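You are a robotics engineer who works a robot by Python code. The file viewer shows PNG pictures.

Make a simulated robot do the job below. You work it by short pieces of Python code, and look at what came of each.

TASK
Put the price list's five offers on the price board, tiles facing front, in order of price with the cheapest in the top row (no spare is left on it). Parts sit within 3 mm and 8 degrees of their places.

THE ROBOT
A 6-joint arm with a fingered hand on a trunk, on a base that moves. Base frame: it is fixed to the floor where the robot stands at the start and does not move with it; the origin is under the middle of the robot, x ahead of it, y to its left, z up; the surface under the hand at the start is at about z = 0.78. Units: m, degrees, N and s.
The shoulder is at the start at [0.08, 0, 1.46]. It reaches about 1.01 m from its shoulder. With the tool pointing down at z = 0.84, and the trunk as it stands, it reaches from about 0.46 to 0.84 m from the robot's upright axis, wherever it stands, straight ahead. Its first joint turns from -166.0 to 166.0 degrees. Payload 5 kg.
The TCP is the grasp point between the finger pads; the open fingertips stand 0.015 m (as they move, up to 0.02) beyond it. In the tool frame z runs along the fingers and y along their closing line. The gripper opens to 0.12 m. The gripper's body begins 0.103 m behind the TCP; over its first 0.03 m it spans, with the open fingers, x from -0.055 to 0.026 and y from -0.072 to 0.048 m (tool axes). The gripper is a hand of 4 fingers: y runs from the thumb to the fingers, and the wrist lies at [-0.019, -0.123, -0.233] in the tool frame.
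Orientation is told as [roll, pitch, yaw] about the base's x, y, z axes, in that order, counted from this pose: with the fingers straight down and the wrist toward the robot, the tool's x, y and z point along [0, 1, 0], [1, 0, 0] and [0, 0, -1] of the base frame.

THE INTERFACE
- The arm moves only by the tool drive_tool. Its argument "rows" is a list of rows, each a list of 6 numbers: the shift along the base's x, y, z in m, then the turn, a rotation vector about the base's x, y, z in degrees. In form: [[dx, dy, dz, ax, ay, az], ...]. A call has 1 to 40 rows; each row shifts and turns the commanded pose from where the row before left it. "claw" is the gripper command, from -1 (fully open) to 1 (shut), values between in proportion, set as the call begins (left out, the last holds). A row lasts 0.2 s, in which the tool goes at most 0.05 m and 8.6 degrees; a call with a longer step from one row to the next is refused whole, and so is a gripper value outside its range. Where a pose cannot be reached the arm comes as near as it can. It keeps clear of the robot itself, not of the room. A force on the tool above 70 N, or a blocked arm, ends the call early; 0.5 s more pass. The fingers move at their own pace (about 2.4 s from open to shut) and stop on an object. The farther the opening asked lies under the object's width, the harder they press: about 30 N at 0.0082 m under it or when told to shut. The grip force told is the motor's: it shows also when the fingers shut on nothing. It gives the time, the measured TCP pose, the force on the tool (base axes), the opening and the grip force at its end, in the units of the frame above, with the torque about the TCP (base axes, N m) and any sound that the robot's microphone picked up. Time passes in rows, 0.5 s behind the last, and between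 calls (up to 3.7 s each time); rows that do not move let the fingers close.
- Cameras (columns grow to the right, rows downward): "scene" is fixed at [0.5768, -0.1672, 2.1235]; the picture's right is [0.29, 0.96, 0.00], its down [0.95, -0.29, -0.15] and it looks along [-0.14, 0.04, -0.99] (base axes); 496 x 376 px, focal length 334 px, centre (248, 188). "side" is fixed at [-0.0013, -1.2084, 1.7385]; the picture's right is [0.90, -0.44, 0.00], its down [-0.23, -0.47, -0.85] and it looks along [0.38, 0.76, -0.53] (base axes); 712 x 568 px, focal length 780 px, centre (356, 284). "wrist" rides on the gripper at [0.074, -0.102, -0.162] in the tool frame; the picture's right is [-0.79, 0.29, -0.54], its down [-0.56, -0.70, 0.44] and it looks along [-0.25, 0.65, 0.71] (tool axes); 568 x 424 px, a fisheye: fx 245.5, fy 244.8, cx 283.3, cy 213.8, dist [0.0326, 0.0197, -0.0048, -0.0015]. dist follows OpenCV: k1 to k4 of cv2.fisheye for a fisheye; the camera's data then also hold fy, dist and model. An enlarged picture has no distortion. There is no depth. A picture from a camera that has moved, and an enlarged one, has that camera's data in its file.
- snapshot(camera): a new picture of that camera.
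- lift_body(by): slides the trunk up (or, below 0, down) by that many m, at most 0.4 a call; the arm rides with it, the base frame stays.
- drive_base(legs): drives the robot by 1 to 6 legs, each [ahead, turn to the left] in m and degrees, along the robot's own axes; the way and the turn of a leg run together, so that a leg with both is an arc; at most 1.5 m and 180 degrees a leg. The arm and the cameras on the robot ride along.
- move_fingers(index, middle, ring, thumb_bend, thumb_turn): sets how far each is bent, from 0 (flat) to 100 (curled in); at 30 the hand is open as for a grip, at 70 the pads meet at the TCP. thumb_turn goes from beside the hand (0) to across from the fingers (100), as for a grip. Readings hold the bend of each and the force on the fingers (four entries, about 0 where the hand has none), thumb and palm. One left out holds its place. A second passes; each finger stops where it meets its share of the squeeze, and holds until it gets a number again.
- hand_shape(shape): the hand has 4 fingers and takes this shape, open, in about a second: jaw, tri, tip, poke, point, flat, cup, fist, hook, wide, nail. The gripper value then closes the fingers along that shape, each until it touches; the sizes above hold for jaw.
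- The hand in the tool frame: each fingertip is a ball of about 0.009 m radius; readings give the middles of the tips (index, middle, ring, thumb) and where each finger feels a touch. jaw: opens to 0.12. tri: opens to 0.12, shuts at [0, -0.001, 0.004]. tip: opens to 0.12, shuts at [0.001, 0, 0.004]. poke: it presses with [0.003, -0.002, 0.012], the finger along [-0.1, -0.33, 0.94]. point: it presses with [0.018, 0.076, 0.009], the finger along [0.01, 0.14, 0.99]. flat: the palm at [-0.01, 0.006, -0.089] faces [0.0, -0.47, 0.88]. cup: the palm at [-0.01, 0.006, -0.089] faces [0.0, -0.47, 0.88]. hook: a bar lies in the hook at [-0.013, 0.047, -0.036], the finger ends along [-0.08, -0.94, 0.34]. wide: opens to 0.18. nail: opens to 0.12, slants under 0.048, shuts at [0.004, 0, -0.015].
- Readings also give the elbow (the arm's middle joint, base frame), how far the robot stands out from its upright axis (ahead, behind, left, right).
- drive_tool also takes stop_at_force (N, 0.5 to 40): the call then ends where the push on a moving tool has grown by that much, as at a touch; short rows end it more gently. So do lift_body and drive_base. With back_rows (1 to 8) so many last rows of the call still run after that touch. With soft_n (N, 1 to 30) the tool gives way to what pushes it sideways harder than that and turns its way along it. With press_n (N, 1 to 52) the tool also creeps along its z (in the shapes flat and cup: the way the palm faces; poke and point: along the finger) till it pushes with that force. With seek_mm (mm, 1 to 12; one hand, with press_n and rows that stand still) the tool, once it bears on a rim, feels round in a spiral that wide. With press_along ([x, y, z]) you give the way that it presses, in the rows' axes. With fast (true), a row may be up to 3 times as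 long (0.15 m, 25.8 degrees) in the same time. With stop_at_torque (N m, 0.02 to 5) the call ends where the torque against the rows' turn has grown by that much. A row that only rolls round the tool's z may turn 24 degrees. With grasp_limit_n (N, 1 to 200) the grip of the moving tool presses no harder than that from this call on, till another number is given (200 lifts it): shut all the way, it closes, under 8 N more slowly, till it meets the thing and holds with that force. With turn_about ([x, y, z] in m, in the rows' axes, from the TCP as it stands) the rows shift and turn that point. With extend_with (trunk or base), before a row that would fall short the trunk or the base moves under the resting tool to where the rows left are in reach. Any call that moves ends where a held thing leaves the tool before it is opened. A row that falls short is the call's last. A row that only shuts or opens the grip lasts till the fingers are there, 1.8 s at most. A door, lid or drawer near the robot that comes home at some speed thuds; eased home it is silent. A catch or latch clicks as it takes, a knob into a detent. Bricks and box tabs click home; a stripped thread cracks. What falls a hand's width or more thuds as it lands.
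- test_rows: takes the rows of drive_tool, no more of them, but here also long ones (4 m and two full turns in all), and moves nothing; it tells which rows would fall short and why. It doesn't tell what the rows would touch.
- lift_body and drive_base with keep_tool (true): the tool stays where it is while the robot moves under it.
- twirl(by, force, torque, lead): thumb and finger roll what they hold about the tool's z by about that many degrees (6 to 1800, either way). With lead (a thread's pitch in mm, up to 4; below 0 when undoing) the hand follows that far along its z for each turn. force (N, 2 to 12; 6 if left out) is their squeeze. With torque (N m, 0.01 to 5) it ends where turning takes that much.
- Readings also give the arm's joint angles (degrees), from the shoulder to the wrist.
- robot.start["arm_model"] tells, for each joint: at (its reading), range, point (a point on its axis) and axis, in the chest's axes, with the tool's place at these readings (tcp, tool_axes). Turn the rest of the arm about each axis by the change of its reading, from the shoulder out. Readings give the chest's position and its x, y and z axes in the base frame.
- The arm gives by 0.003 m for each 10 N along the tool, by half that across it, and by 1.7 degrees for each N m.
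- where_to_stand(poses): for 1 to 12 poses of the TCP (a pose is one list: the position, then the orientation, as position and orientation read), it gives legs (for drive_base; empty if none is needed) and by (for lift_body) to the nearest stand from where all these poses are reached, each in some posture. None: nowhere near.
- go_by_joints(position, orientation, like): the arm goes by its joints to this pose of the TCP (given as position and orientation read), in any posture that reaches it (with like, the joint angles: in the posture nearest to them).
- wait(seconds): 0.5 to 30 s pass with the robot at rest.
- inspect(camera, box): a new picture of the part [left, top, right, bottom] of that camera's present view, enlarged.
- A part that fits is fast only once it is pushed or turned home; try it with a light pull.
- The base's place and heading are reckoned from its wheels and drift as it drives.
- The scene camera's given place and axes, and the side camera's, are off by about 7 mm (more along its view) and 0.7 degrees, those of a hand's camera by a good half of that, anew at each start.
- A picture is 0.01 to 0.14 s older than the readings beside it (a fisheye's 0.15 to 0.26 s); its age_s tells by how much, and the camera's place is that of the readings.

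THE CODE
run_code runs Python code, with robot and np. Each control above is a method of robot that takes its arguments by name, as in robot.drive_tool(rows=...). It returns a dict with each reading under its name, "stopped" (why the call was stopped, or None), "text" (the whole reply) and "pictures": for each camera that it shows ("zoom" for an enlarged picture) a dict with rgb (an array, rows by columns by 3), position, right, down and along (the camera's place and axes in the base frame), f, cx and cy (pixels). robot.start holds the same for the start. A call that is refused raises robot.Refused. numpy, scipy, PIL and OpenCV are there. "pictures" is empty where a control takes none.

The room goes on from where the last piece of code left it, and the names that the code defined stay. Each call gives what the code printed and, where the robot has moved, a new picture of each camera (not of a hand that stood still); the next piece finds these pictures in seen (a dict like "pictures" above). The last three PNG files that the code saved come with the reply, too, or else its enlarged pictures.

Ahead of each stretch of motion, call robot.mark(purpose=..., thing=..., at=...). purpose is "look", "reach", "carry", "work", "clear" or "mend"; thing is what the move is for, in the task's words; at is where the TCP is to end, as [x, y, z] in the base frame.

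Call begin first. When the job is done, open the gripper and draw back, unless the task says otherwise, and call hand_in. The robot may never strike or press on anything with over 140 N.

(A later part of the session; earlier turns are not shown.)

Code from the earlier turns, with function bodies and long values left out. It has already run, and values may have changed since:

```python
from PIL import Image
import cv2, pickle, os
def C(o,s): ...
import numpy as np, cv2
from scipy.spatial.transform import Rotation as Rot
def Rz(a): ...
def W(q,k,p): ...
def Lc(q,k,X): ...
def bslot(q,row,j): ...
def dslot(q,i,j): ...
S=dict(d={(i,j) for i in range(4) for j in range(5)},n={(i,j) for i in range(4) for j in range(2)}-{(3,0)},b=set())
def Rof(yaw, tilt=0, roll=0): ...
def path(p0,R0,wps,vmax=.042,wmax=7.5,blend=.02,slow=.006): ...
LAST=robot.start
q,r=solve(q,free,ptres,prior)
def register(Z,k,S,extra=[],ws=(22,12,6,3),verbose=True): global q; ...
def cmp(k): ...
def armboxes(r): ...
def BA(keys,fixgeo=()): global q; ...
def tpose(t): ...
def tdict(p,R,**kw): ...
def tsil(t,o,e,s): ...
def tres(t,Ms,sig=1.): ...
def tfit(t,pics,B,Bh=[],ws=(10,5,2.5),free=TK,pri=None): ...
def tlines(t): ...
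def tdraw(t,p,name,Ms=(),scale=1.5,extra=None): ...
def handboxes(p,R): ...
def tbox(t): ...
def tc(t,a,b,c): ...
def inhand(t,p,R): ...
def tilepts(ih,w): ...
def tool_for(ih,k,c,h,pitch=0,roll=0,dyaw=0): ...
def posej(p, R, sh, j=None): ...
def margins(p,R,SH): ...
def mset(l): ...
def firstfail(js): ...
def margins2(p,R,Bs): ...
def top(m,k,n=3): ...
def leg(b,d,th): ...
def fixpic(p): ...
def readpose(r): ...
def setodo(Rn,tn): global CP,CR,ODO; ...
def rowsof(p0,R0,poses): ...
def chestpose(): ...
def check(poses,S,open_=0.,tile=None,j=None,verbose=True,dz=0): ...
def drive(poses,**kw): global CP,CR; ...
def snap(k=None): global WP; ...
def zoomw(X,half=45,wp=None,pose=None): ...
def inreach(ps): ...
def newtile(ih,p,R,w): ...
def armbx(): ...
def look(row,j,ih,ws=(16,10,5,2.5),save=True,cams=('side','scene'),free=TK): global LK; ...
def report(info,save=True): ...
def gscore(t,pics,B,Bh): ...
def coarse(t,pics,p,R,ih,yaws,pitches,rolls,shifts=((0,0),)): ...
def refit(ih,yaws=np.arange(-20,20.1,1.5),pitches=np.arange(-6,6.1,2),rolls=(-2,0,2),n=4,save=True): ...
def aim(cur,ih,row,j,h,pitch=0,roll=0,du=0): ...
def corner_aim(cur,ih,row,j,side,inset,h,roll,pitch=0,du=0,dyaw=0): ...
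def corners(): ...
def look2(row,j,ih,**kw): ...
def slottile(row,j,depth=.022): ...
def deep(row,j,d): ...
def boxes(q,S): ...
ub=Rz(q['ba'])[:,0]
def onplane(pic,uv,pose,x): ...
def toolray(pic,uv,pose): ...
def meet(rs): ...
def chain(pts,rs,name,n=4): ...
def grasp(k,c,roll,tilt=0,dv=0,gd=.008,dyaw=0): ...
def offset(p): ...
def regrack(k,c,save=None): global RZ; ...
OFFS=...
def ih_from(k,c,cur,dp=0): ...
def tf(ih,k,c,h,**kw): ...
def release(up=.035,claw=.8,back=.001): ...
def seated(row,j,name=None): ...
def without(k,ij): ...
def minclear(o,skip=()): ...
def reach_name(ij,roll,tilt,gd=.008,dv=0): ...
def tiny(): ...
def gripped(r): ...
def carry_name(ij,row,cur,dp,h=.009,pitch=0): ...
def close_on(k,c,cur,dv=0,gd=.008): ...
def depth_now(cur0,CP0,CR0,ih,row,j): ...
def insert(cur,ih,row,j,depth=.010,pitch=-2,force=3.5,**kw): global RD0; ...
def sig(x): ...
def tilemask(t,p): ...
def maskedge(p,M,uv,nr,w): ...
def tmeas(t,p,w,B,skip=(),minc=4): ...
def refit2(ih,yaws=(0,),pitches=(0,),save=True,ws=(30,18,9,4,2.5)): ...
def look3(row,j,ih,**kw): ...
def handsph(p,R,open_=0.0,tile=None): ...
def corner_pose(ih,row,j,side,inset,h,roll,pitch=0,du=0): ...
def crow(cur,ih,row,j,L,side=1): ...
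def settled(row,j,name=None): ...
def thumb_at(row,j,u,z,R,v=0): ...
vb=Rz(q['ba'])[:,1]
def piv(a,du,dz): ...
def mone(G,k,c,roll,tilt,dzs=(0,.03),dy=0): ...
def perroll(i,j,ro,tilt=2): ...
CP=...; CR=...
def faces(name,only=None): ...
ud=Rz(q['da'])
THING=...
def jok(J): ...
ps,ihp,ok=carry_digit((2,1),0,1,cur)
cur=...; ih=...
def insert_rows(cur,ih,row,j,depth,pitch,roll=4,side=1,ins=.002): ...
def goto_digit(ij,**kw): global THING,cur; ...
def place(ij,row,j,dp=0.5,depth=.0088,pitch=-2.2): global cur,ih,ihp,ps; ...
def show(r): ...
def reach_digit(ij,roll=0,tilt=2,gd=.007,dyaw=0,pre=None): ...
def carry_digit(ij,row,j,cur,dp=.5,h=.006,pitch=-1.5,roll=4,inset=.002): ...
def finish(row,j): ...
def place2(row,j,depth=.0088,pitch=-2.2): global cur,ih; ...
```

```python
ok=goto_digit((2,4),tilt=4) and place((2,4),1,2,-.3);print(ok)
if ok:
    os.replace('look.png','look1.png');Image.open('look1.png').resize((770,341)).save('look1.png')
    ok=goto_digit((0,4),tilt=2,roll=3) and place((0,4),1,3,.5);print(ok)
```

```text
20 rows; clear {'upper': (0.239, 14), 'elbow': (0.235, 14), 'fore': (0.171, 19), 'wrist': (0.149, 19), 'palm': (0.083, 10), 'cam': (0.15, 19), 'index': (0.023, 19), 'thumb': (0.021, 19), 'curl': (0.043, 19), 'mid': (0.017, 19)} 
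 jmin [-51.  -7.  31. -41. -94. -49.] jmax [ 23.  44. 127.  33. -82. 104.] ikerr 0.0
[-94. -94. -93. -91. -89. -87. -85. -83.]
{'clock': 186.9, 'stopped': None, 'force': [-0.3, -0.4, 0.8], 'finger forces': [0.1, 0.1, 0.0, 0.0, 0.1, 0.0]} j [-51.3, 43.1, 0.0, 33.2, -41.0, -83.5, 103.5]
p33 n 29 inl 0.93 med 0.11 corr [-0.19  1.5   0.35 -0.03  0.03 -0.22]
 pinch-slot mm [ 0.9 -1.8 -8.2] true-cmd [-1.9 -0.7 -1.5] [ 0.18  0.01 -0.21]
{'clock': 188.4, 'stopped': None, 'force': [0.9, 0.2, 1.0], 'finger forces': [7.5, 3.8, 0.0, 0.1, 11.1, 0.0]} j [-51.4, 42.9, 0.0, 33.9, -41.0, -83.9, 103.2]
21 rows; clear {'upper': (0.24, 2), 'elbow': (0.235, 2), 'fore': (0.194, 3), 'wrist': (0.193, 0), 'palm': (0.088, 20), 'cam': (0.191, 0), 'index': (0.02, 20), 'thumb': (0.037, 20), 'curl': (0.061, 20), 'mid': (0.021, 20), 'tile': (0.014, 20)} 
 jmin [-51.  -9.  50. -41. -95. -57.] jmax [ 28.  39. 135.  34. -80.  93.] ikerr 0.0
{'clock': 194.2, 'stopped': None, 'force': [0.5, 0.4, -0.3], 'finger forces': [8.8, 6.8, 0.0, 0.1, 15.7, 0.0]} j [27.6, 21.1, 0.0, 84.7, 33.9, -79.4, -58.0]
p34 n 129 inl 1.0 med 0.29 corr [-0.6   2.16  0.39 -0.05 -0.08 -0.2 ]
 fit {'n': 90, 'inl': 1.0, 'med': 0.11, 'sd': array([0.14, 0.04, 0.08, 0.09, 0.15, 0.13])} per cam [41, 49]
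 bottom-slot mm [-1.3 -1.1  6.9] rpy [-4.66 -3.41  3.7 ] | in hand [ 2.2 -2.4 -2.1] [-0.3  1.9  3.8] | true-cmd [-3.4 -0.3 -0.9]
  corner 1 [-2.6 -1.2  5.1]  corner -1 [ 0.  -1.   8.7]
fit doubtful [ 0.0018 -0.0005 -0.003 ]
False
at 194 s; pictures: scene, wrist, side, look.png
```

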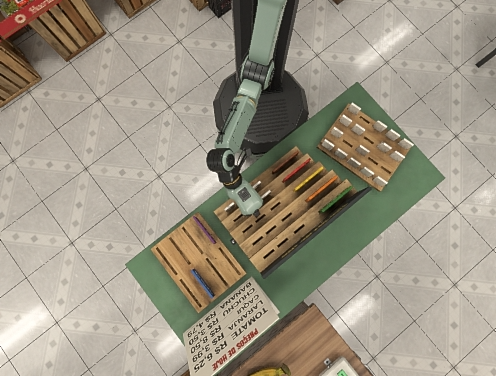

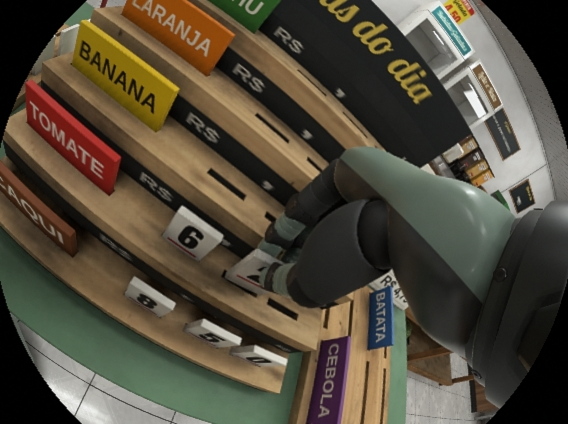

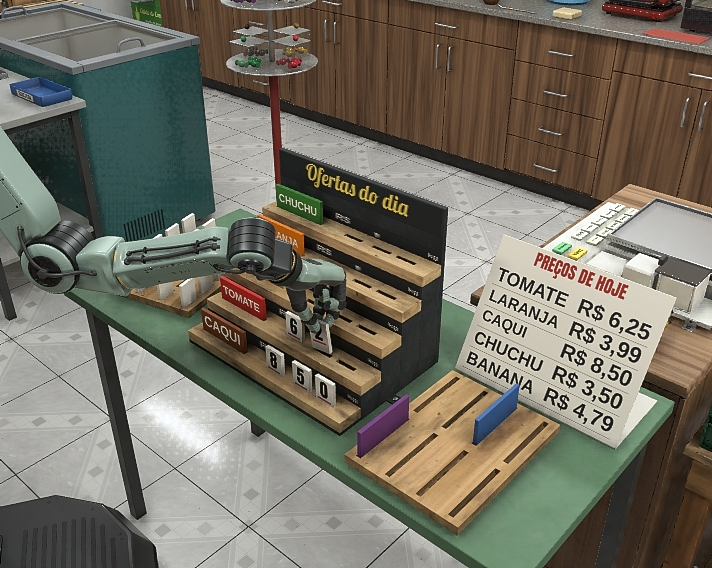

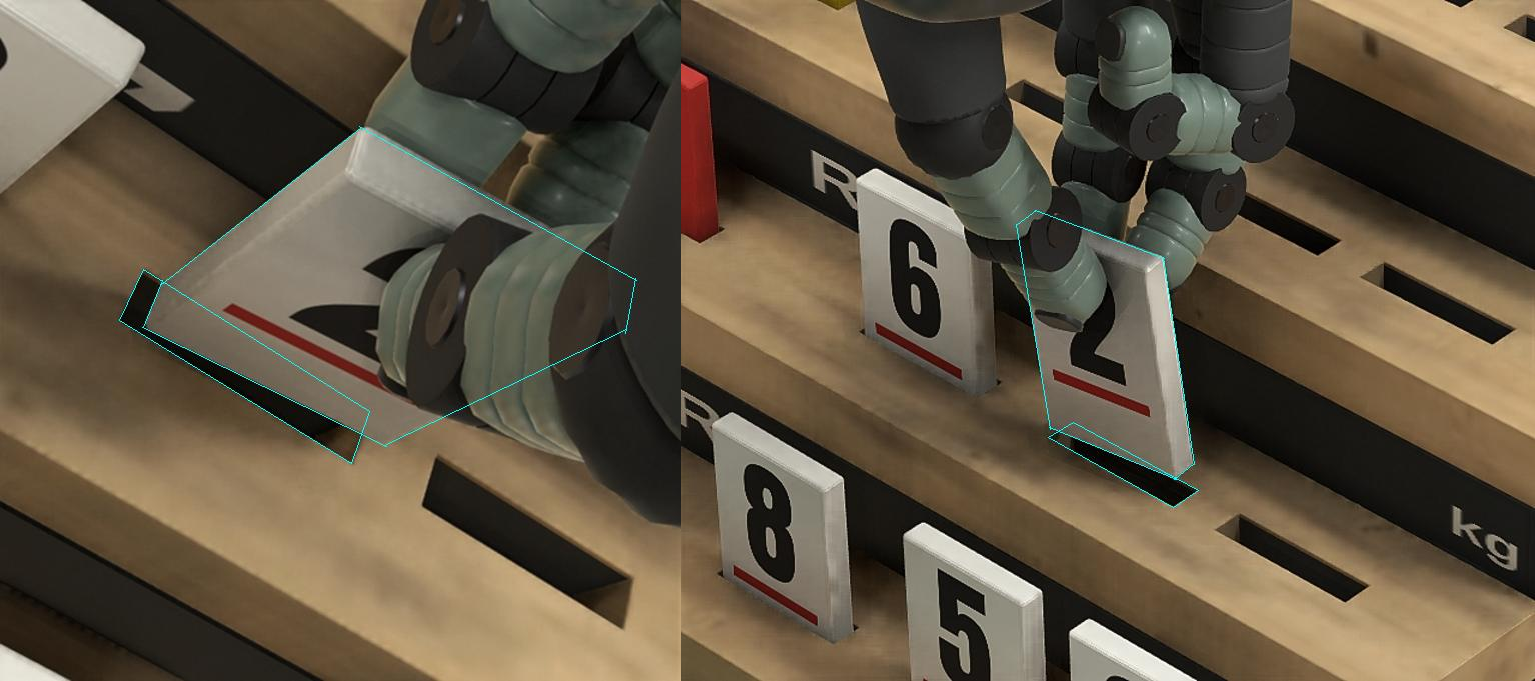

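```python
def place3(row,j,depth=.0088,pitch=-2.2):
    d=insert(cur,ih,row,j,depth,pitch,3)
    if d[2]>-6.: print('not in');return False
    x=finish(row,j);return abs(x['la'])<2.5 and x['z']<-.006
def place2(row,j,depth=.0088,pitch=-2.2):
    global cur,ih
    robot.mark(purpose='carry',thing=THING,at=[float(x) for x in ps[-1][0]-[0,0,.016]])
    r=drive(ps+[ps[-1]]*2);show(r)
    if r['stopped'] or not gripped(r): return False
    cur,ih=look3(row,j,ihp);OFFS.append((CP.copy(),cur[0]-CP));inf=LK['info'];per=[sum(len(m['s']) for m in LK['Ms'] if m['p'] is x) for x in [LK['Z'][0]]+LK['F']]
    if inf['inl']<.8 or min(per)<20 or np.abs(ih[0]-ihp[0])[1:].max()>.0026: print('fit doubtful',ihp[0]);return False
    return place3(row,j,depth,pitch)
ok=place3(1,2);print(ok)
if ok: ok=goto_digit((0,4),tilt=2,roll=3) and place((0,4),1,3,.5);print(ok)
```

```text
{'clock': 195.9, 'stopped': None, 'force': [-0.3, -0.6, 0.6], 'finger forces': [8.9, 6.8, 0.1, 0.0, 15.7, 0.0]} j [27.6, 23.1, 0.0, 79.6, 33.5, -78.2, -54.2]
 bottom now [-0.1 -0.  -8. ]
{'clock': 198.1, 'stopped': None, 'force': [0.4, -0.7, 0.2], 'finger forces': [0.0, 0.1, 0.0, 0.0, 0.0, 0.1]} j [27.6, 23.7, 0.0, 83.5, 33.1, -82.0, -51.7]
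[]
 tile (1, 2) u,v 0.0 -0.3 depth 14.6 lean 0.1 yaw -0.2 [52, 0] 0.07
True
24 rows; clear {'upper': (0.243, 17), 'elbow': (0.236, 17), 'fore': (0.19, 17), 'wrist': (0.198, 23), 'palm': (0.084, 23), 'cam': (0.176, 23), 'index': (0.023, 23), 'thumb': (0.025, 0), 'curl': (0.031, 23), 'mid': (0.017, 23)} 
 jmin [-62.  -8.  21. -38. -97. -51.] jmax [ 27.  50. 128.  33. -82. 117.] ikerr 0.0
[-97. -97. -96. -94. -92. -89. -85. -83.]
{'clock': 203.4, 'stopped': None, 'force': [0.1, -0.7, 0.0], 'finger forces': [0.1, 0.1, 0.1, 0.0, 0.0, 0.0]} j [-62.2, 49.0, 0.0, 21.8, -38.3, -83.2, 116.8]
p35 n 80 inl 0.86 med 0.24 corr [-1.14  0.8  -0.31 -0.1   0.01 -0.25]
 pinch-slot mm [-0.5 -0.6 -9.1] true-cmd [-2.4  0.2 -3. ] [-0.02  0.02 -0.2 ]
{'clock': 204.9, 'stopped': None, 'force': [0.4, -0.1, 0.4], 'finger forces': [6.4, 6.6, 0.1, 0.0, 13.0, 0.0]} j [-62.2, 48.6, 0.0, 23.2, -38.2, -83.8, 116.2]
24 rows; clear {'upper': (0.242, 3), 'elbow': (0.235, 3), 'fore': (0.198, 3), 'wrist': (0.232, 23), 'palm': (0.086, 23), 'cam': (0.199, 23), 'index': (0.02, 23), 'thumb': (0.033, 23), 'curl': (0.059, 23), 'mid': (0.02, 23), 'tile': (0.014, 23)} 
 jmin [-62.  -9.  45. -40. -99. -62.] jmax [ 31.  41. 135.  37. -79. 104.] ikerr 0.0
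{'clock': 211.0, 'stopped': None, 'force': [-0.3, 0.3, -0.1], 'finger forces': [6.3, 6.6, 0.1, 0.0, 12.9, 0.1]} j [30.6, 31.3, 0.0, 68.4, 35.9, -78.3, -62.1]
p36 n 180 inl 1.0 med 0.4 corr [-1.55  1.    0.29 -0.02  0.08 -0.21]
 fit {'n': 87, 'inl': 1.0, 'med': 0.09, 'sd': array([0.16, 0.03, 0.07, 0.07, 0.17, 0.14])} per cam [38, 49]
 bottom-slot mm [ 1.2 -4.1  6.1] rpy [-4.69 -0.67 -1.9 ] | in hand [ 0.   1.2 -2.9] [-3.9  3.8 -1.4] | true-cmd [-1.2  0.1 -2.6]
  corner 1 [ 1.9 -4.2  4.3]  corner -1 [ 0.5 -4.   7.9]
{'clock': 212.7, 'stopped': None, 'force': [0.5, 0.3, -0.6], 'finger forces': [6.4, 6.5, 0.1, 0.0, 13.0, 0.0]} j [32.5, 34.3, 0.0, 59.7, 40.8, -78.7, -66.5]
 bottom now [-2.4 -0.4 -7.5]
{'clock': 214.9, 'stopped': None, 'force': [1.0, 0.0, 0.3], 'finger forces': [0.1, 0.1, 0.0, 0.0, 0.0, 0.0]} j [32.7, 34.1, 0.0, 65.0, 40.2, -82.7, -63.3]
[]
 tile (1, 3) u,v 0.0 0.1 depth 14.8 lean -0.1 yaw -0.6 [51, 0] 0.09
True
at 215 s; pictures: scene, wrist, side, look.png
```

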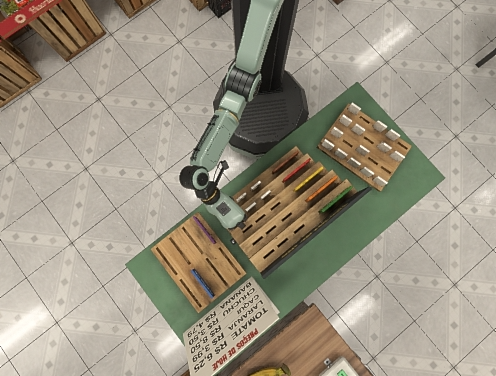

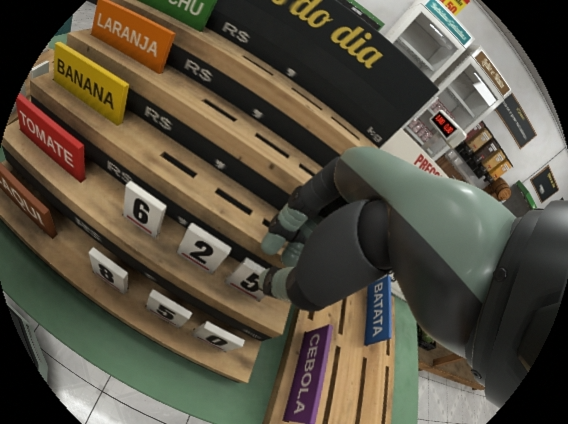

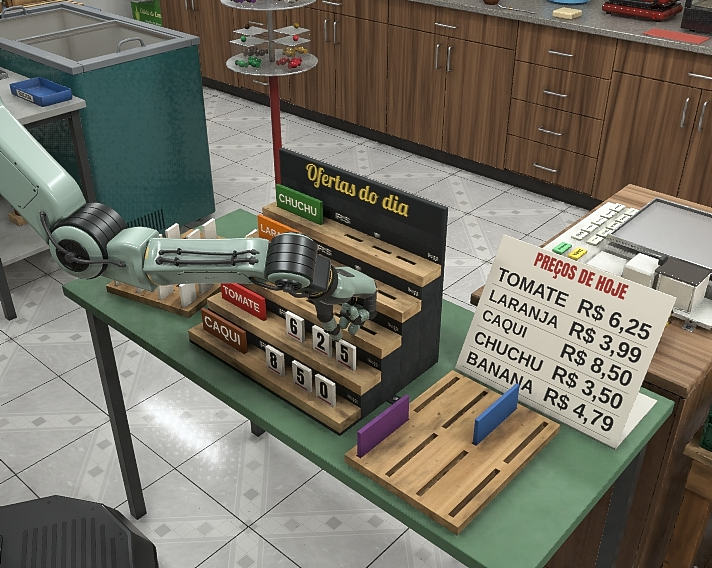

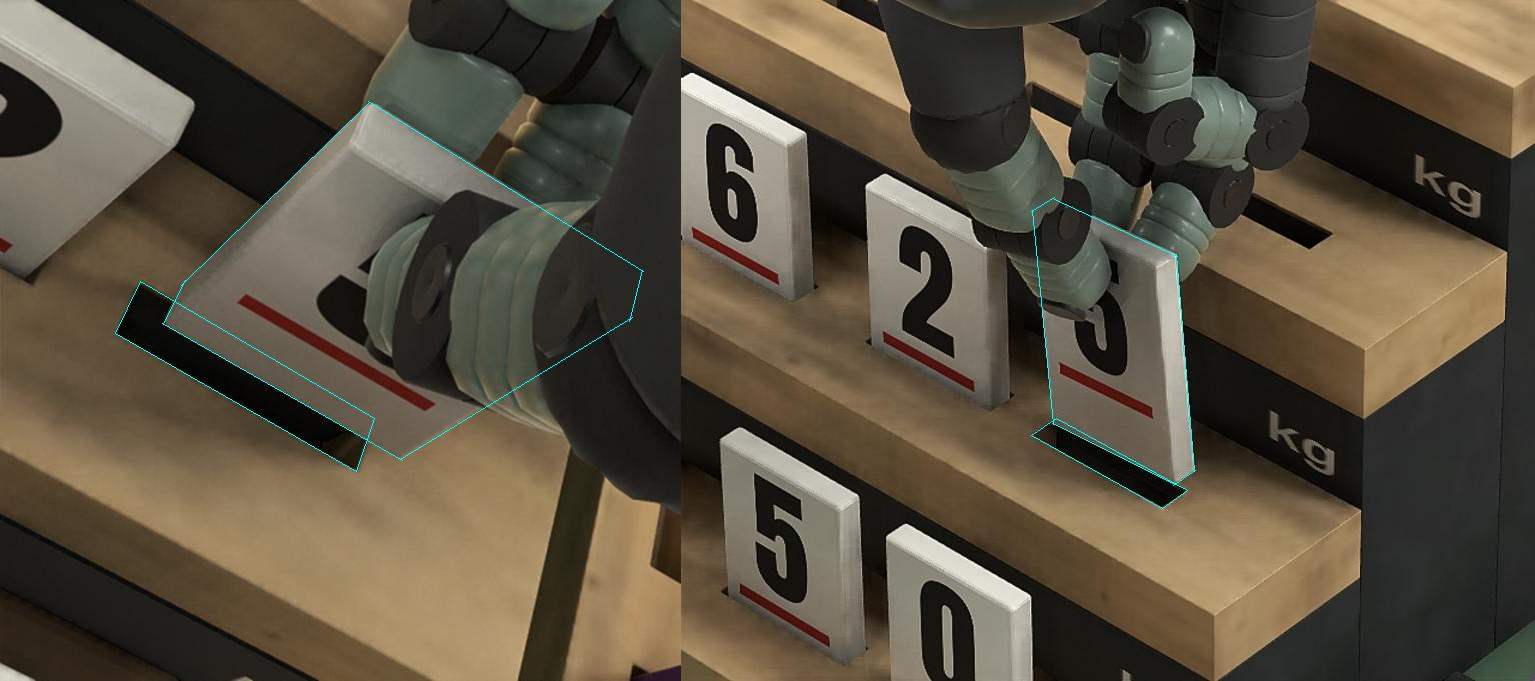

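```python
import inspect
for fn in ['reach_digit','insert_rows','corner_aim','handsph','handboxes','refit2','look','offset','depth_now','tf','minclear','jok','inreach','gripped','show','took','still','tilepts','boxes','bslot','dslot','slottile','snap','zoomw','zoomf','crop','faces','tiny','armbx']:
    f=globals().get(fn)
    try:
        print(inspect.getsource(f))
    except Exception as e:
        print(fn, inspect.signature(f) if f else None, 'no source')
print({k:round(float(v),4) for k,v in q.items()})
from PIL import Image
for cn in ('side','scene'):
    p=robot.snapshot(camera=cn)['pictures'][cn]
    Image.fromarray(p['rgb']).save(cn+'_now.png')
```

```text
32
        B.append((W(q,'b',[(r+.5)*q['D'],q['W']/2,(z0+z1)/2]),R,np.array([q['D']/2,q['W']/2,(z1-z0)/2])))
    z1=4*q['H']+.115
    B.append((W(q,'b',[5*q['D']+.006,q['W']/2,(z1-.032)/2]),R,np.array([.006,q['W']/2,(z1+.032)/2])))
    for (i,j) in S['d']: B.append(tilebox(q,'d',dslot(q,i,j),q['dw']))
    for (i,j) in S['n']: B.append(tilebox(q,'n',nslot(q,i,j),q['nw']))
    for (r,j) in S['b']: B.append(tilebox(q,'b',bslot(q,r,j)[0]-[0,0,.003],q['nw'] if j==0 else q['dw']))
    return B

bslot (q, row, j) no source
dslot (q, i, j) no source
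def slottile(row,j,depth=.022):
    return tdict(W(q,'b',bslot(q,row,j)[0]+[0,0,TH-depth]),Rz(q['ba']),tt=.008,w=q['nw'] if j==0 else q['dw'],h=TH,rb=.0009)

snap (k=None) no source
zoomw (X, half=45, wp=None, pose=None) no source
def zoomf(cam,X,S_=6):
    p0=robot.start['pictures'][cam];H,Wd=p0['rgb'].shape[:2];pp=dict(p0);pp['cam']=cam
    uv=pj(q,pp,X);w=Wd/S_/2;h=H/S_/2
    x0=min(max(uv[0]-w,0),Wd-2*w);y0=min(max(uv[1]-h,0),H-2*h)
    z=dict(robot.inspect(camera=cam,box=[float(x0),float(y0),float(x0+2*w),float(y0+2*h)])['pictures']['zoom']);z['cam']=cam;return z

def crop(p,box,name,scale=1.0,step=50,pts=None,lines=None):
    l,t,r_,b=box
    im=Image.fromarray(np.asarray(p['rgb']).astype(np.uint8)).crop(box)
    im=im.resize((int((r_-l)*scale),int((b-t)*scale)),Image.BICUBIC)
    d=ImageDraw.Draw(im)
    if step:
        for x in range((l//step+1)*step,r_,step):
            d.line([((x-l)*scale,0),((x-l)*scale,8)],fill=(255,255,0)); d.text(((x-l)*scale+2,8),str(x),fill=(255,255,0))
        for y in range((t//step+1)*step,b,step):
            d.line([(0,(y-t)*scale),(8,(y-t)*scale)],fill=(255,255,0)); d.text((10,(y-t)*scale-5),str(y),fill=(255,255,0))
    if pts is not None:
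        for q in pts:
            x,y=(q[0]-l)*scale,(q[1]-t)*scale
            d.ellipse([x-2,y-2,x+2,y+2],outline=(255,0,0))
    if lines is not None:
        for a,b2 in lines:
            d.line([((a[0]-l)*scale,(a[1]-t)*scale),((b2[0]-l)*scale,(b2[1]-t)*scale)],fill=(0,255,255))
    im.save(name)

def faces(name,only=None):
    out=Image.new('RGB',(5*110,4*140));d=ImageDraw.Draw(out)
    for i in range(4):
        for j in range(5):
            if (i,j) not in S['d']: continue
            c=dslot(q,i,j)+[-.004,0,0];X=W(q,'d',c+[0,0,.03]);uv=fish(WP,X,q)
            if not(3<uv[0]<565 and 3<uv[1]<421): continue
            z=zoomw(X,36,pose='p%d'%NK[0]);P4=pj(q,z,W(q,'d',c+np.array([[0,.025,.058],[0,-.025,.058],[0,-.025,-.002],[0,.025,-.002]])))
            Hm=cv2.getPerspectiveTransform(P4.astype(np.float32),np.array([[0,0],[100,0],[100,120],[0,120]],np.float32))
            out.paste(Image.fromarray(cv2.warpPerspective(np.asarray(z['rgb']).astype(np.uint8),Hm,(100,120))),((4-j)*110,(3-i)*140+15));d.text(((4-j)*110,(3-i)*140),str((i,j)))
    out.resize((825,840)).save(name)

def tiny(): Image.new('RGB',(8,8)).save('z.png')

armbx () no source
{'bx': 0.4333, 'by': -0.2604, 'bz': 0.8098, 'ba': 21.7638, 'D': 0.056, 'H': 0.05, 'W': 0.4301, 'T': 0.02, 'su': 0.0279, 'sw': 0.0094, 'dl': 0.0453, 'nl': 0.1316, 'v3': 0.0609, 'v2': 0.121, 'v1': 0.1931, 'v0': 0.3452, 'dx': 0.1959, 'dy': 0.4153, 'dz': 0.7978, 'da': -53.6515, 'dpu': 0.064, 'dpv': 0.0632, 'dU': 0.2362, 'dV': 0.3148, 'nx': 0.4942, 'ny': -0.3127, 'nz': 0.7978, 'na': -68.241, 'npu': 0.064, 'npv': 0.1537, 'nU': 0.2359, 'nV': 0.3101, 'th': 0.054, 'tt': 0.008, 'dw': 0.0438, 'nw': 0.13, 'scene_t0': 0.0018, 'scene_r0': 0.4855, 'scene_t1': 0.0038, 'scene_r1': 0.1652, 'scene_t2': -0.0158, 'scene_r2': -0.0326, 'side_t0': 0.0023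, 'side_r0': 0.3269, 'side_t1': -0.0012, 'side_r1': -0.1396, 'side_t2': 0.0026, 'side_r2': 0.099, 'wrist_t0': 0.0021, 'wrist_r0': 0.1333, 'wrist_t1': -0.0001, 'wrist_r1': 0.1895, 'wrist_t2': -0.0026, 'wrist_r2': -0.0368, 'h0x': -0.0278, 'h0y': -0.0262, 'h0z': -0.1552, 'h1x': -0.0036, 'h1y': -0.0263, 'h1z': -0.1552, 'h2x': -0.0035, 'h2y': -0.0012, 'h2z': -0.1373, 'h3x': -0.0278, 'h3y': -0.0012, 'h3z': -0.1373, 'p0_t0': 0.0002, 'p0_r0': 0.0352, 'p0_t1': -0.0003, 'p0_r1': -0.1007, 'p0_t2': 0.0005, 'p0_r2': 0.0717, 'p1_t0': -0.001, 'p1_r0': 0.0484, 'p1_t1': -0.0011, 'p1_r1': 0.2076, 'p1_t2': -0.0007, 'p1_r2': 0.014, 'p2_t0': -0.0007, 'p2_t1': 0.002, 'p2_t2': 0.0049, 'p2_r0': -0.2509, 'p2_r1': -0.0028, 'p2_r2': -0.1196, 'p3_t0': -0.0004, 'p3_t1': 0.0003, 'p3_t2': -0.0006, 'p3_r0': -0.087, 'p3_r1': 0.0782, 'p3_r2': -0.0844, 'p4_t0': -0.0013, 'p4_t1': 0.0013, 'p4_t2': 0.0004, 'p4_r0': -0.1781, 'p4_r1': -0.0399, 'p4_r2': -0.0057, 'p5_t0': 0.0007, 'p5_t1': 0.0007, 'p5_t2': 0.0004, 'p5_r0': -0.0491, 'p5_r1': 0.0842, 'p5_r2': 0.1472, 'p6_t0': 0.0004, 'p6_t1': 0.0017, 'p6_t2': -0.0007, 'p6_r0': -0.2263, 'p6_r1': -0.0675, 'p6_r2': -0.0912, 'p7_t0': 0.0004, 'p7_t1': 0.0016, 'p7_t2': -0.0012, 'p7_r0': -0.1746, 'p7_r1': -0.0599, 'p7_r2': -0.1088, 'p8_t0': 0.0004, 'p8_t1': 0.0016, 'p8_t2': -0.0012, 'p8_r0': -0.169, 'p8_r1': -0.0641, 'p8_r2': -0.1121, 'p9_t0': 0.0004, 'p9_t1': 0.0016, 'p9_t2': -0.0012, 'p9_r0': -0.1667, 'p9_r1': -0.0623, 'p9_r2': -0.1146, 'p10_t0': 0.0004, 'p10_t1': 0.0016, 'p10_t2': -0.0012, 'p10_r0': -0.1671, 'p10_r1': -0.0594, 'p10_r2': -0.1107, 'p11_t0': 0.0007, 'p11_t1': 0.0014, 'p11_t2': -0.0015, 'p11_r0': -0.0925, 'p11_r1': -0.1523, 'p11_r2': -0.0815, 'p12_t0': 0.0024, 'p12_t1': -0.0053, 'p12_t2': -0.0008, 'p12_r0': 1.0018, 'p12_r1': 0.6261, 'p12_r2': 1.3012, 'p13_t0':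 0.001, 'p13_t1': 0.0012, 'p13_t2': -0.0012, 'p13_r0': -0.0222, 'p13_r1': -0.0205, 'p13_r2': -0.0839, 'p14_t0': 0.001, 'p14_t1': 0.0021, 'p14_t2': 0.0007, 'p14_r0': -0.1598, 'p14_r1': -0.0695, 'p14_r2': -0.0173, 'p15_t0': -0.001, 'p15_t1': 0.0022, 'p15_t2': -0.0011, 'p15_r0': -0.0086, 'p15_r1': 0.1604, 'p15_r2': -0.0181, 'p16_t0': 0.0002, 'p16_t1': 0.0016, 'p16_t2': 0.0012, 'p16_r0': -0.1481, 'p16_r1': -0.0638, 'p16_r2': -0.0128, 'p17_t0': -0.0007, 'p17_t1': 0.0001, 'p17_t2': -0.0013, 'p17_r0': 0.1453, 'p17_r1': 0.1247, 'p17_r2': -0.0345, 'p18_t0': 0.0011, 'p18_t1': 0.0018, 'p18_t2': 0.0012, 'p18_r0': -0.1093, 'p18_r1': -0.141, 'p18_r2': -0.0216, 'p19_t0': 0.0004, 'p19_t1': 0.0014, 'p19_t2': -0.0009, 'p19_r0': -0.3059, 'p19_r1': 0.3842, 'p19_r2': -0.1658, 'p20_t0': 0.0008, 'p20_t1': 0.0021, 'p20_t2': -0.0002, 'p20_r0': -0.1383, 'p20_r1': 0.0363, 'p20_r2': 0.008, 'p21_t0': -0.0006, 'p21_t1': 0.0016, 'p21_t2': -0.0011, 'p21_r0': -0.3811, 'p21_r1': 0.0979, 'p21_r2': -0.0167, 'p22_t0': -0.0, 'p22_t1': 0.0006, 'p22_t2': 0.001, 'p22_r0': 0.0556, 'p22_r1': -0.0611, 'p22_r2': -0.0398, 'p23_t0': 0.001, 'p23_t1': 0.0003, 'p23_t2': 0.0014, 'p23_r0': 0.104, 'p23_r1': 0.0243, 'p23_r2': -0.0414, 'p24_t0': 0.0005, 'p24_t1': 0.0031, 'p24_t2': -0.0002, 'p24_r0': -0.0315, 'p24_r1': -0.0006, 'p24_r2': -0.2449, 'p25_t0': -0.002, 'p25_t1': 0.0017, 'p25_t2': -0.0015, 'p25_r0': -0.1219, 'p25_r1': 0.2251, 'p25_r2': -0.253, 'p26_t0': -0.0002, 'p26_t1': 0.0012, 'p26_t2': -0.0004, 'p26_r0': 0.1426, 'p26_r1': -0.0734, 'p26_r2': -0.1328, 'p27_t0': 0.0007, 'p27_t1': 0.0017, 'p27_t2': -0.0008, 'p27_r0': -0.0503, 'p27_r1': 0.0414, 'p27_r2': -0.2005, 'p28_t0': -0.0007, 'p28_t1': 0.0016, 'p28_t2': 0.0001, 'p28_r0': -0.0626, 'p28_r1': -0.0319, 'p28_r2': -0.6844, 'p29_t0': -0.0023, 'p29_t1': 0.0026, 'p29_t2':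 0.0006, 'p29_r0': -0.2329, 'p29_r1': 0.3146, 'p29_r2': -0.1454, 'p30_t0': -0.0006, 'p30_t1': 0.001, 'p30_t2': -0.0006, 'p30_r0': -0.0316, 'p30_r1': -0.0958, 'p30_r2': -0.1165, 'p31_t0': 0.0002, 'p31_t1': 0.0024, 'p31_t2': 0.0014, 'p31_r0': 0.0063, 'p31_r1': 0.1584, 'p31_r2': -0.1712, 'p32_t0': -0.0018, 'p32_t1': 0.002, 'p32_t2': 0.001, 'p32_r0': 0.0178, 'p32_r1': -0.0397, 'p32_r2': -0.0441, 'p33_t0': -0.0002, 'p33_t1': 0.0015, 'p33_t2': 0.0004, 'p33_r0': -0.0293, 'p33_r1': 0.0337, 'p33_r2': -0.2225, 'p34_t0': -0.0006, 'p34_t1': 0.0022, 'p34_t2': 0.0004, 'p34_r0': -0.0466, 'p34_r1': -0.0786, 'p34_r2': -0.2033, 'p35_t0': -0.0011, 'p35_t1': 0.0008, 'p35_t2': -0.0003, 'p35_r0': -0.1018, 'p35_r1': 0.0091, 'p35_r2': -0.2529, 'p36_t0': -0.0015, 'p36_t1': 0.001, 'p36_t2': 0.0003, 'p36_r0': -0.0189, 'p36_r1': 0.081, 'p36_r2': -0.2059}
at 215 s; pictures: side_now.png, scene_now.png
```

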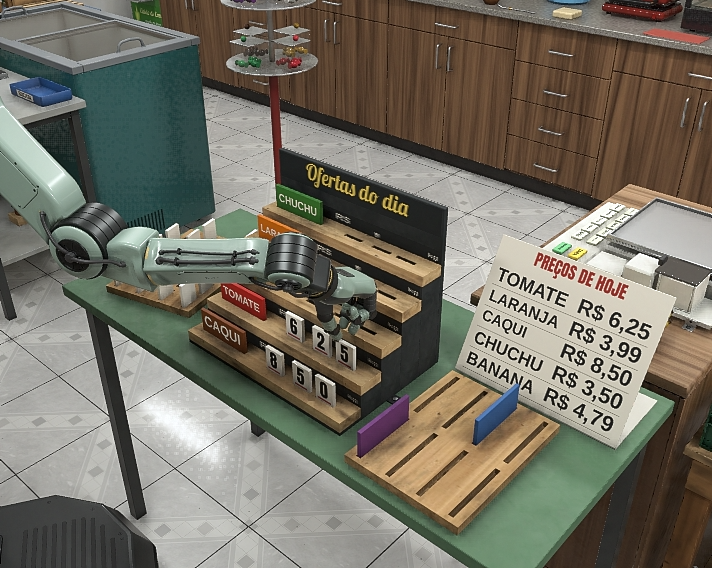

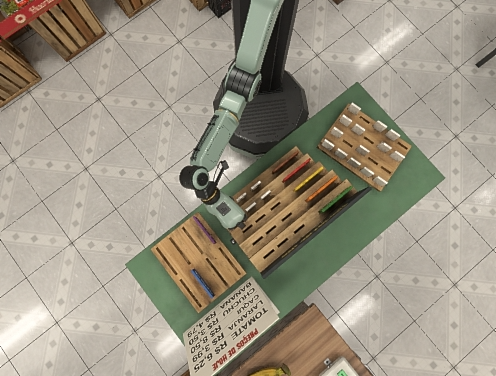

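```python
ok=goto_digit((1,0),tilt=1)
if ok: ok=place((1,0),2,1,1.0)
print(ok)
```

```text
21 rows; clear {'upper': (0.286, 5), 'elbow': (0.264, 3), 'fore': (0.175, 20), 'wrist': (0.169, 20), 'palm': (0.088, 20), 'cam': (0.153, 20), 'index': (0.021, 20), 'thumb': (0.024, 20), 'curl': (0.042, 20), 'mid': (0.015, 20)} 
 jmin [ -62.   -8.   68.  -39. -111.  -62.] jmax [ 32.  33. 128.  39. -82.  97.] ikerr 0.0
[ -95. -100. -105. -110. -111. -111. -110. -109.]
{'clock': 219.7, 'stopped': None, 'force': [-0.1, 0.1, -0.1], 'finger forces': [0.0, 0.0, 0.0, 0.0, 0.0, 0.0]} j [-62.8, 1.7, 0.0, 98.7, -38.4, -108.7, 97.3]
p37 n 167 inl 0.87 med 0.32 corr [-0.79  2.28  1.13 -0.01  0.17 -0.25]
 pinch-slot mm [-0.3  1.7 -7.7] true-cmd [-1.7  2.1 -1.5] [ 0.14 -0.07 -0.04]
{'clock': 221.4, 'stopped': None, 'force': [-0.1, -0.3, -0.3], 'finger forces': [7.6, 6.3, 0.0, 0.0, 13.9, 0.0]} j [-62.8, 1.7, 0.0, 98.8, -38.4, -108.7, 97.2]
18 rows; clear {'upper': (0.268, 14), 'elbow': (0.249, 15), 'fore': (0.203, 0), 'wrist': (0.206, 0), 'palm': (0.085, 17), 'cam': (0.192, 0), 'index': (0.02, 17), 'thumb': (0.037, 17), 'curl': (0.059, 17), 'mid': (0.02, 17), 'tile': (0.014, 17)} 
 jmin [ -62.   -2.   96.  -39. -112.  -43.] jmax [ 17.  21. 132.  27. -85.  89.] ikerr 0.0
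{'clock': 226.2, 'stopped': None, 'force': [0.7, 0.2, -0.1], 'finger forces': [7.4, 6.3, 0.1, 0.0, 13.8, 0.0]} j [16.8, 19.9, 0.0, 95.7, 26.9, -83.7, -44.0]
p38 n 110 inl 0.98 med 0.17 corr [-0.78  0.44  0.01  0.1  -0.05 -0.25]
 fit {'n': 85, 'inl': 0.99, 'med': 0.13, 'sd': array([0.15, 0.05, 0.08, 0.1 , 0.16, 0.15])} per cam [37, 48]
 bottom-slot mm [ 0.2 -0.8  8.6] rpy [-4.51 -2.35  0.32] | in hand [-0.6 -0.2 -4.9] [-0.8  1.7  0.6] | true-cmd [-2.4 -0.6 -1.7]
  corner 1 [ 0.1 -0.9  6.8]  corner -1 [ 0.2 -0.8 10.3]
{'clock': 227.7, 'stopped': None, 'force': [-1.0, -1.0, 2.3], 'finger forces': [7.6, 8.7, 0.0, 0.0, 14.7, 0.1]} j [18.2, 21.5, 0.0, 90.3, 30.0, -83.3, -44.3]
 bottom now [ 1.2  0.1 -7.8]
{'clock': 230.2, 'stopped': None, 'force': [-0.2, 0.0, 0.4], 'finger forces': [0.1, 0.0, 0.0, 0.0, 0.0, 0.0]} j [18.3, 22.6, 0.0, 93.7, 29.8, -87.3, -42.2]
[]
 tile (2, 1) u,v 0.0 -0.6 depth 14.7 lean 0.0 yaw -0.5 [53, 0] 0.1
True
at 230 s; pictures: scene, wrist, side, look.png
```

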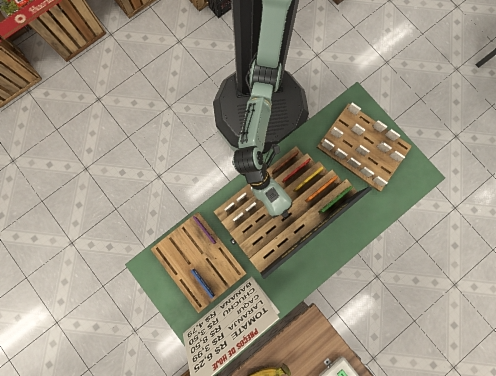

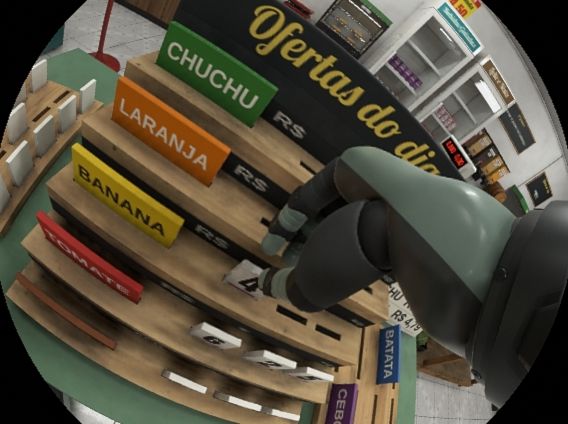

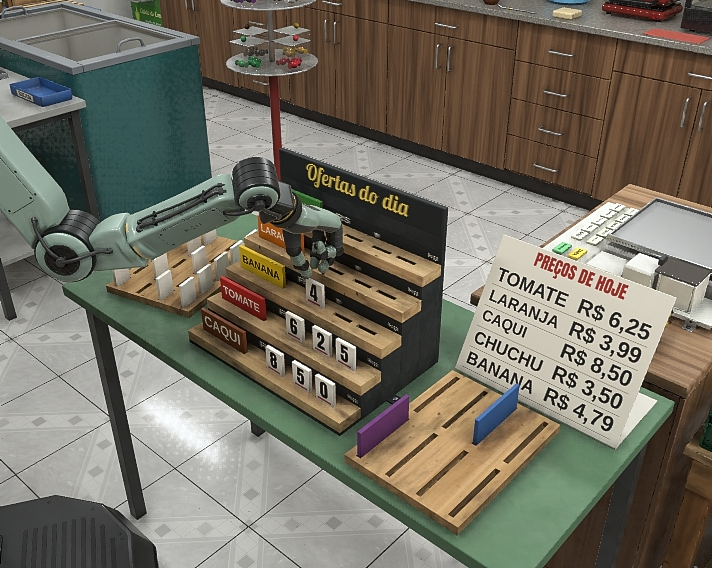

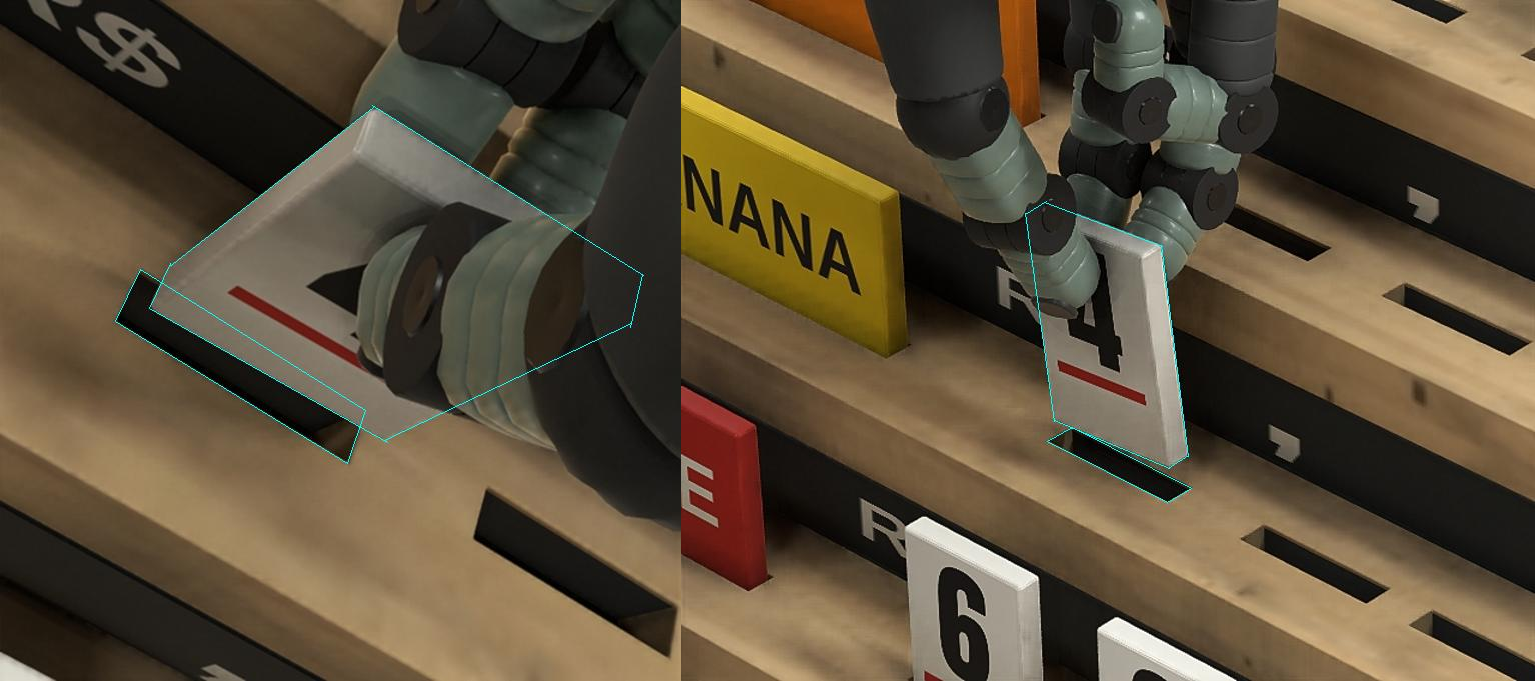

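```python
ok=goto_digit((3,1),tilt=4)
if ok: ok=place((3,1),2,2,-.4)
print(ok)
```

```text
17 rows; clear {'upper': (0.269, 0), 'elbow': (0.25, 0), 'fore': (0.162, 16), 'wrist': (0.148, 16), 'palm': (0.075, 15), 'cam': (0.142, 16), 'index': (0.023, 0), 'thumb': (0.024, 0), 'curl': (0.034, 16), 'mid': (0.023, 0)} 
 jmin [-45.   3.  90. -41. -98. -41.] jmax [ 18.  22. 125.  29. -88.  85.] ikerr 0.0
[-96. -96. -97. -98. -98. -98. -97. -96.]
{'clock': 234.0, 'stopped': None, 'force': [0.8, 0.7, 0.2], 'finger forces': [0.1, 0.0, 0.0, 0.0, 0.1, 0.0]} j [-45.6, 8.0, 0.0, 89.9, -41.3, -96.2, 85.0]
p39 n 79 inl 0.97 med 0.18 corr [-1.78  1.32  0.34 -0.19 -0.02 -0.16]
 pinch-slot mm [-0.8 -0.9 -8.8] true-cmd [-3.6  1.4 -2.3] [-0.   -0.   -0.18]
{'clock': 235.5, 'stopped': None, 'force': [0.7, -0.7, 0.4], 'finger forces': [5.7, 4.6, 0.0, 0.0, 10.2, 0.0]} j [-45.6, 8.0, 0.0, 90.3, -41.3, -96.4, 84.8]
18 rows; clear {'upper': (0.269, 12), 'elbow': (0.25, 12), 'fore': (0.19, 0), 'wrist': (0.193, 0), 'palm': (0.083, 0), 'cam': (0.187, 0), 'index': (0.021, 17), 'thumb': (0.037, 17), 'curl': (0.061, 17), 'mid': (0.021, 17), 'tile': (0.014, 17)} 
 jmin [ -45.    2.   84.  -42. -100.  -51.] jmax [ 23.  29. 132.  31. -82.  77.] ikerr 0.0
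{'clock': 240.2, 'stopped': None, 'force': [0.6, 0.7, -0.5], 'finger forces': [7.4, 6.2, 0.1, 0.1, 13.6, 0.0]} j [22.5, 27.0, 0.0, 83.7, 31.2, -80.3, -51.1]
p40 n 160 inl 0.95 med 0.4 corr [-0.15  0.78 -0.14  0.01 -0.1  -0.13]
 fit {'n': 90, 'inl': 1.0, 'med': 0.1, 'sd': array([0.16, 0.04, 0.08, 0.09, 0.16, 0.14])} per cam [40, 50]
 bottom-slot mm [ 0.9 -1.2  6.8] rpy [-4.17 -2.99  1.45] | in hand [ 1.1 -1.2 -3. ] [0.  2.8 2. ] | true-cmd [-1.3  0.7 -2.2]
  corner 1 [ 0.5 -1.2  5.2]  corner -1 [ 1.4 -1.1  8.4]
{'clock': 241.9, 'stopped': None, 'force': [-0.2, 0.0, -1.2], 'finger forces': [7.6, 6.3, 0.1, 0.1, 13.5, 0.0]} j [23.3, 28.8, 0.0, 78.4, 32.6, -80.3, -50.2]
 bottom now [-0.4  1.3 -8.4]
{'clock': 243.9, 'stopped': None, 'force': [0.3, 0.0, -0.7], 'finger forces': [0.1, 0.0, 0.0, 0.1, 0.0, 0.1]} j [23.3, 29.8, 0.0, 81.9, 32.2, -84.1, -47.8]
[]
 tile (2, 2) u,v 0.0 -0.6 depth 14.8 lean -0.2 yaw -0.1 [53, 0] 0.19
True
at 244 s; pictures: scene, wrist, side, look.png
```

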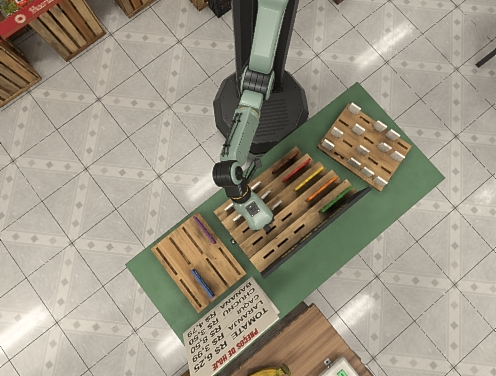

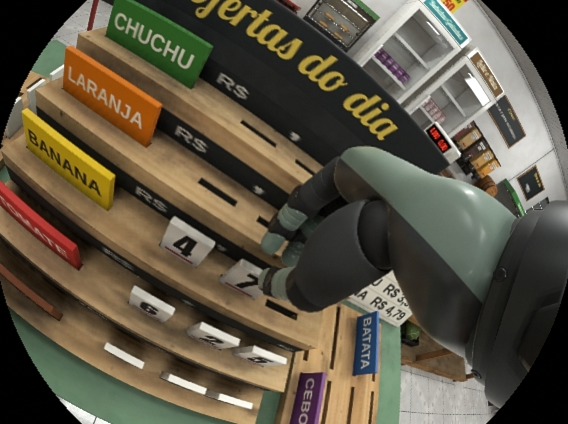

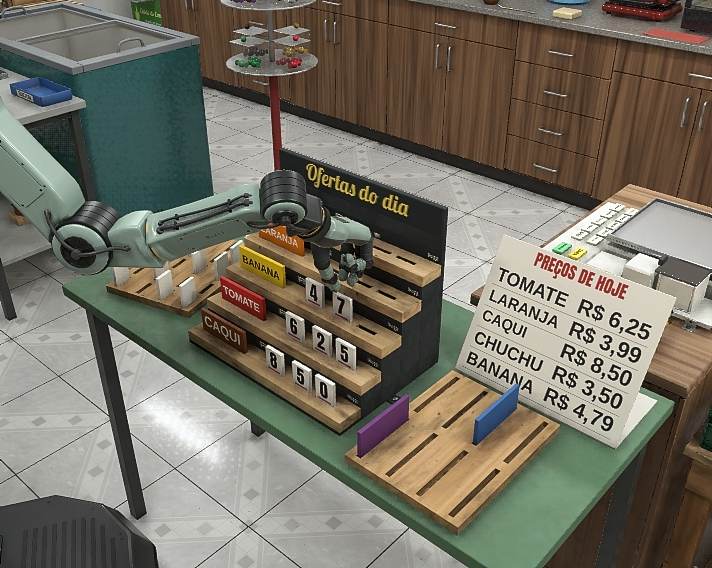

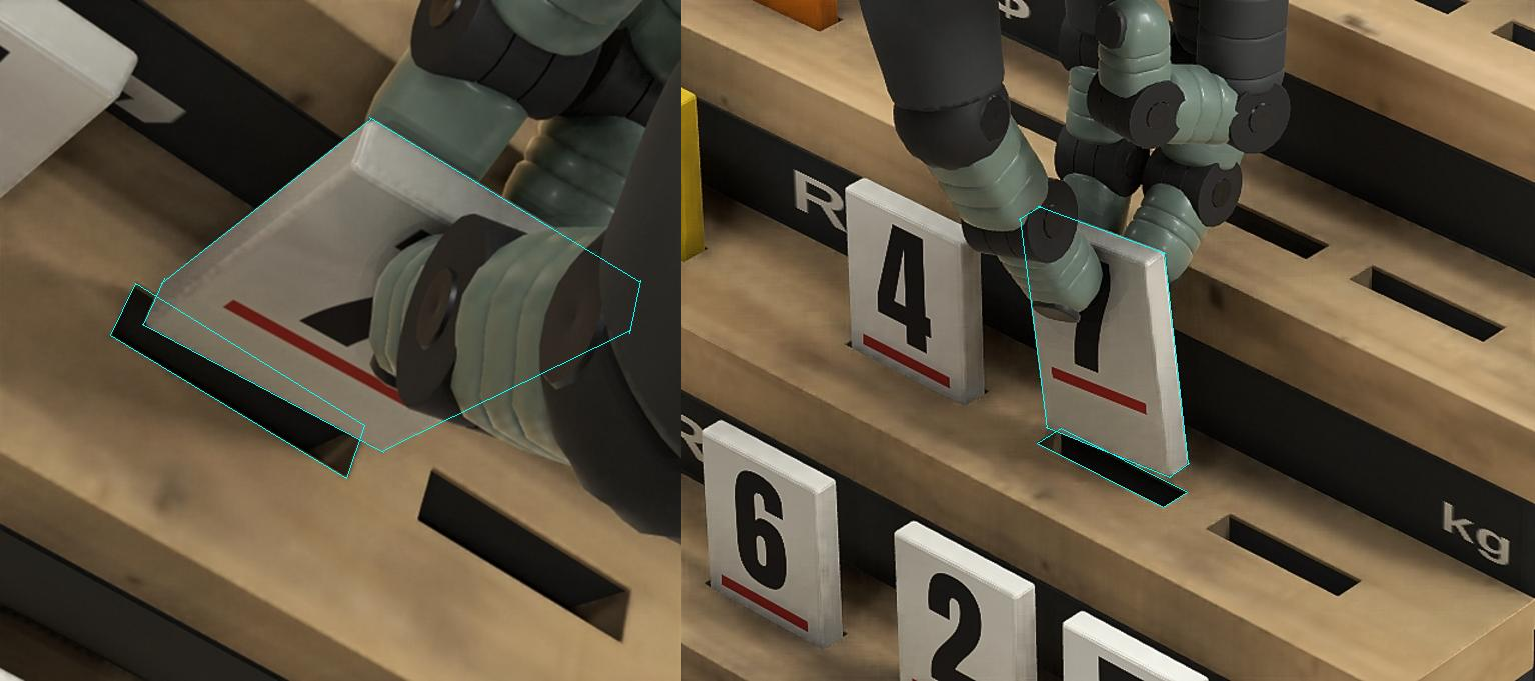

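```python
ok=goto_digit((0,3),tilt=3)
if ok: ok=place((0,3),2,3,0.)
print(ok)
```

```text
23 rows; clear {'upper': (0.243, 17), 'elbow': (0.237, 18), 'fore': (0.193, 17), 'wrist': (0.201, 22), 'palm': (0.088, 22), 'cam': (0.179, 22), 'index': (0.023, 22), 'thumb': (0.026, 0), 'curl': (0.035, 22), 'mid': (0.017, 22)} 
 jmin [ -64.    4.   51.  -38. -103.  -47.] jmax [ 23.  34. 125.  32. -85. 107.] ikerr 0.0
[-102. -103. -103. -102. -102. -101.  -99.  -98.]
{'clock': 249.0, 'stopped': None, 'force': [0.2, 0.3, 0.2], 'finger forces': [0.0, 0.0, 0.1, 0.1, 0.0, 0.0]} j [-64.1, 34.2, 0.0, 50.6, -37.8, -97.8, 107.9]
p41 n 93 inl 0.94 med 0.18 corr [-1.23  1.22 -0.9  -0.11  0.05 -0.14]
 pinch-slot mm [-2.4  1.  -6.5] true-cmd [-2.7  2.8 -1.6] [ 0.15  0.11 -0.12]
{'clock': 251.0, 'stopped': None, 'force': [0.6, 0.4, 0.2], 'finger forces': [7.8, 6.7, 0.1, 0.1, 14.3, 0.0]} j [-63.8, 33.7, 0.0, 51.5, -37.9, -97.9, 107.4]
23 rows; clear {'upper': (0.244, 2), 'elbow': (0.236, 2), 'fore': (0.2, 0), 'wrist': (0.229, 22), 'palm': (0.088, 22), 'cam': (0.198, 22), 'index': (0.022, 22), 'thumb': (0.032, 22), 'curl': (0.061, 22), 'mid': (0.022, 22), 'tile': (0.015, 22)} 
 jmin [ -64.    3.   63.  -42. -105.  -56.] jmax [ 26.  36. 132.  33. -79.  99.] ikerr 0.0
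{'clock': 256.7, 'stopped': None, 'force': [-0.2, -0.8, -0.3], 'finger forces': [8.8, 6.0, 0.0, 0.0, 14.9, 0.0]} j [25.8, 34.5, 0.0, 71.1, 32.7, -78.3, -56.4]
p42 n 194 inl 1.0 med 0.4 corr [-1.24  0.43  0.21  0.05  0.08 -0.18]
 fit {'n': 92, 'inl': 0.99, 'med': 0.1, 'sd': array([0.11, 0.04, 0.07, 0.08, 0.12, 0.13])} per cam [40, 52]
 bottom-slot mm [-3.1 -2.4  6.2] rpy [-4.55 -2.08  2.33] | in hand [-0.4 -2.3 -2.1] [-0.4  2.8  2.8] | true-cmd [-2.9 -0.8 -2.9]
  corner 1 [-4.  -2.5  4.4]  corner -1 [-2.3 -2.4  7.9]
{'clock': 258.3, 'stopped': None, 'force': [0.8, -0.5, -0.1], 'finger forces': [8.8, 6.3, 0.0, 0.1, 15.0, 0.0]} j [26.2, 36.5, 0.0, 65.1, 34.1, -77.0, -54.7]
 bottom now [-0.4  1.4 -9.5]
{'clock': 260.5, 'stopped': None, 'force': [0.0, -0.5, 0.8], 'finger forces': [0.0, 0.1, 0.1, 0.0, 0.2, 0.1]} j [26.3, 37.1, 0.0, 69.2, 33.6, -80.9, -52.1]
[]
 tile (2, 3) u,v -0.0 0.1 depth 14.6 lean -0.0 yaw 0.2 [56, 0] 0.1
True
at 260 s; pictures: scene, wrist, side, look.png
```

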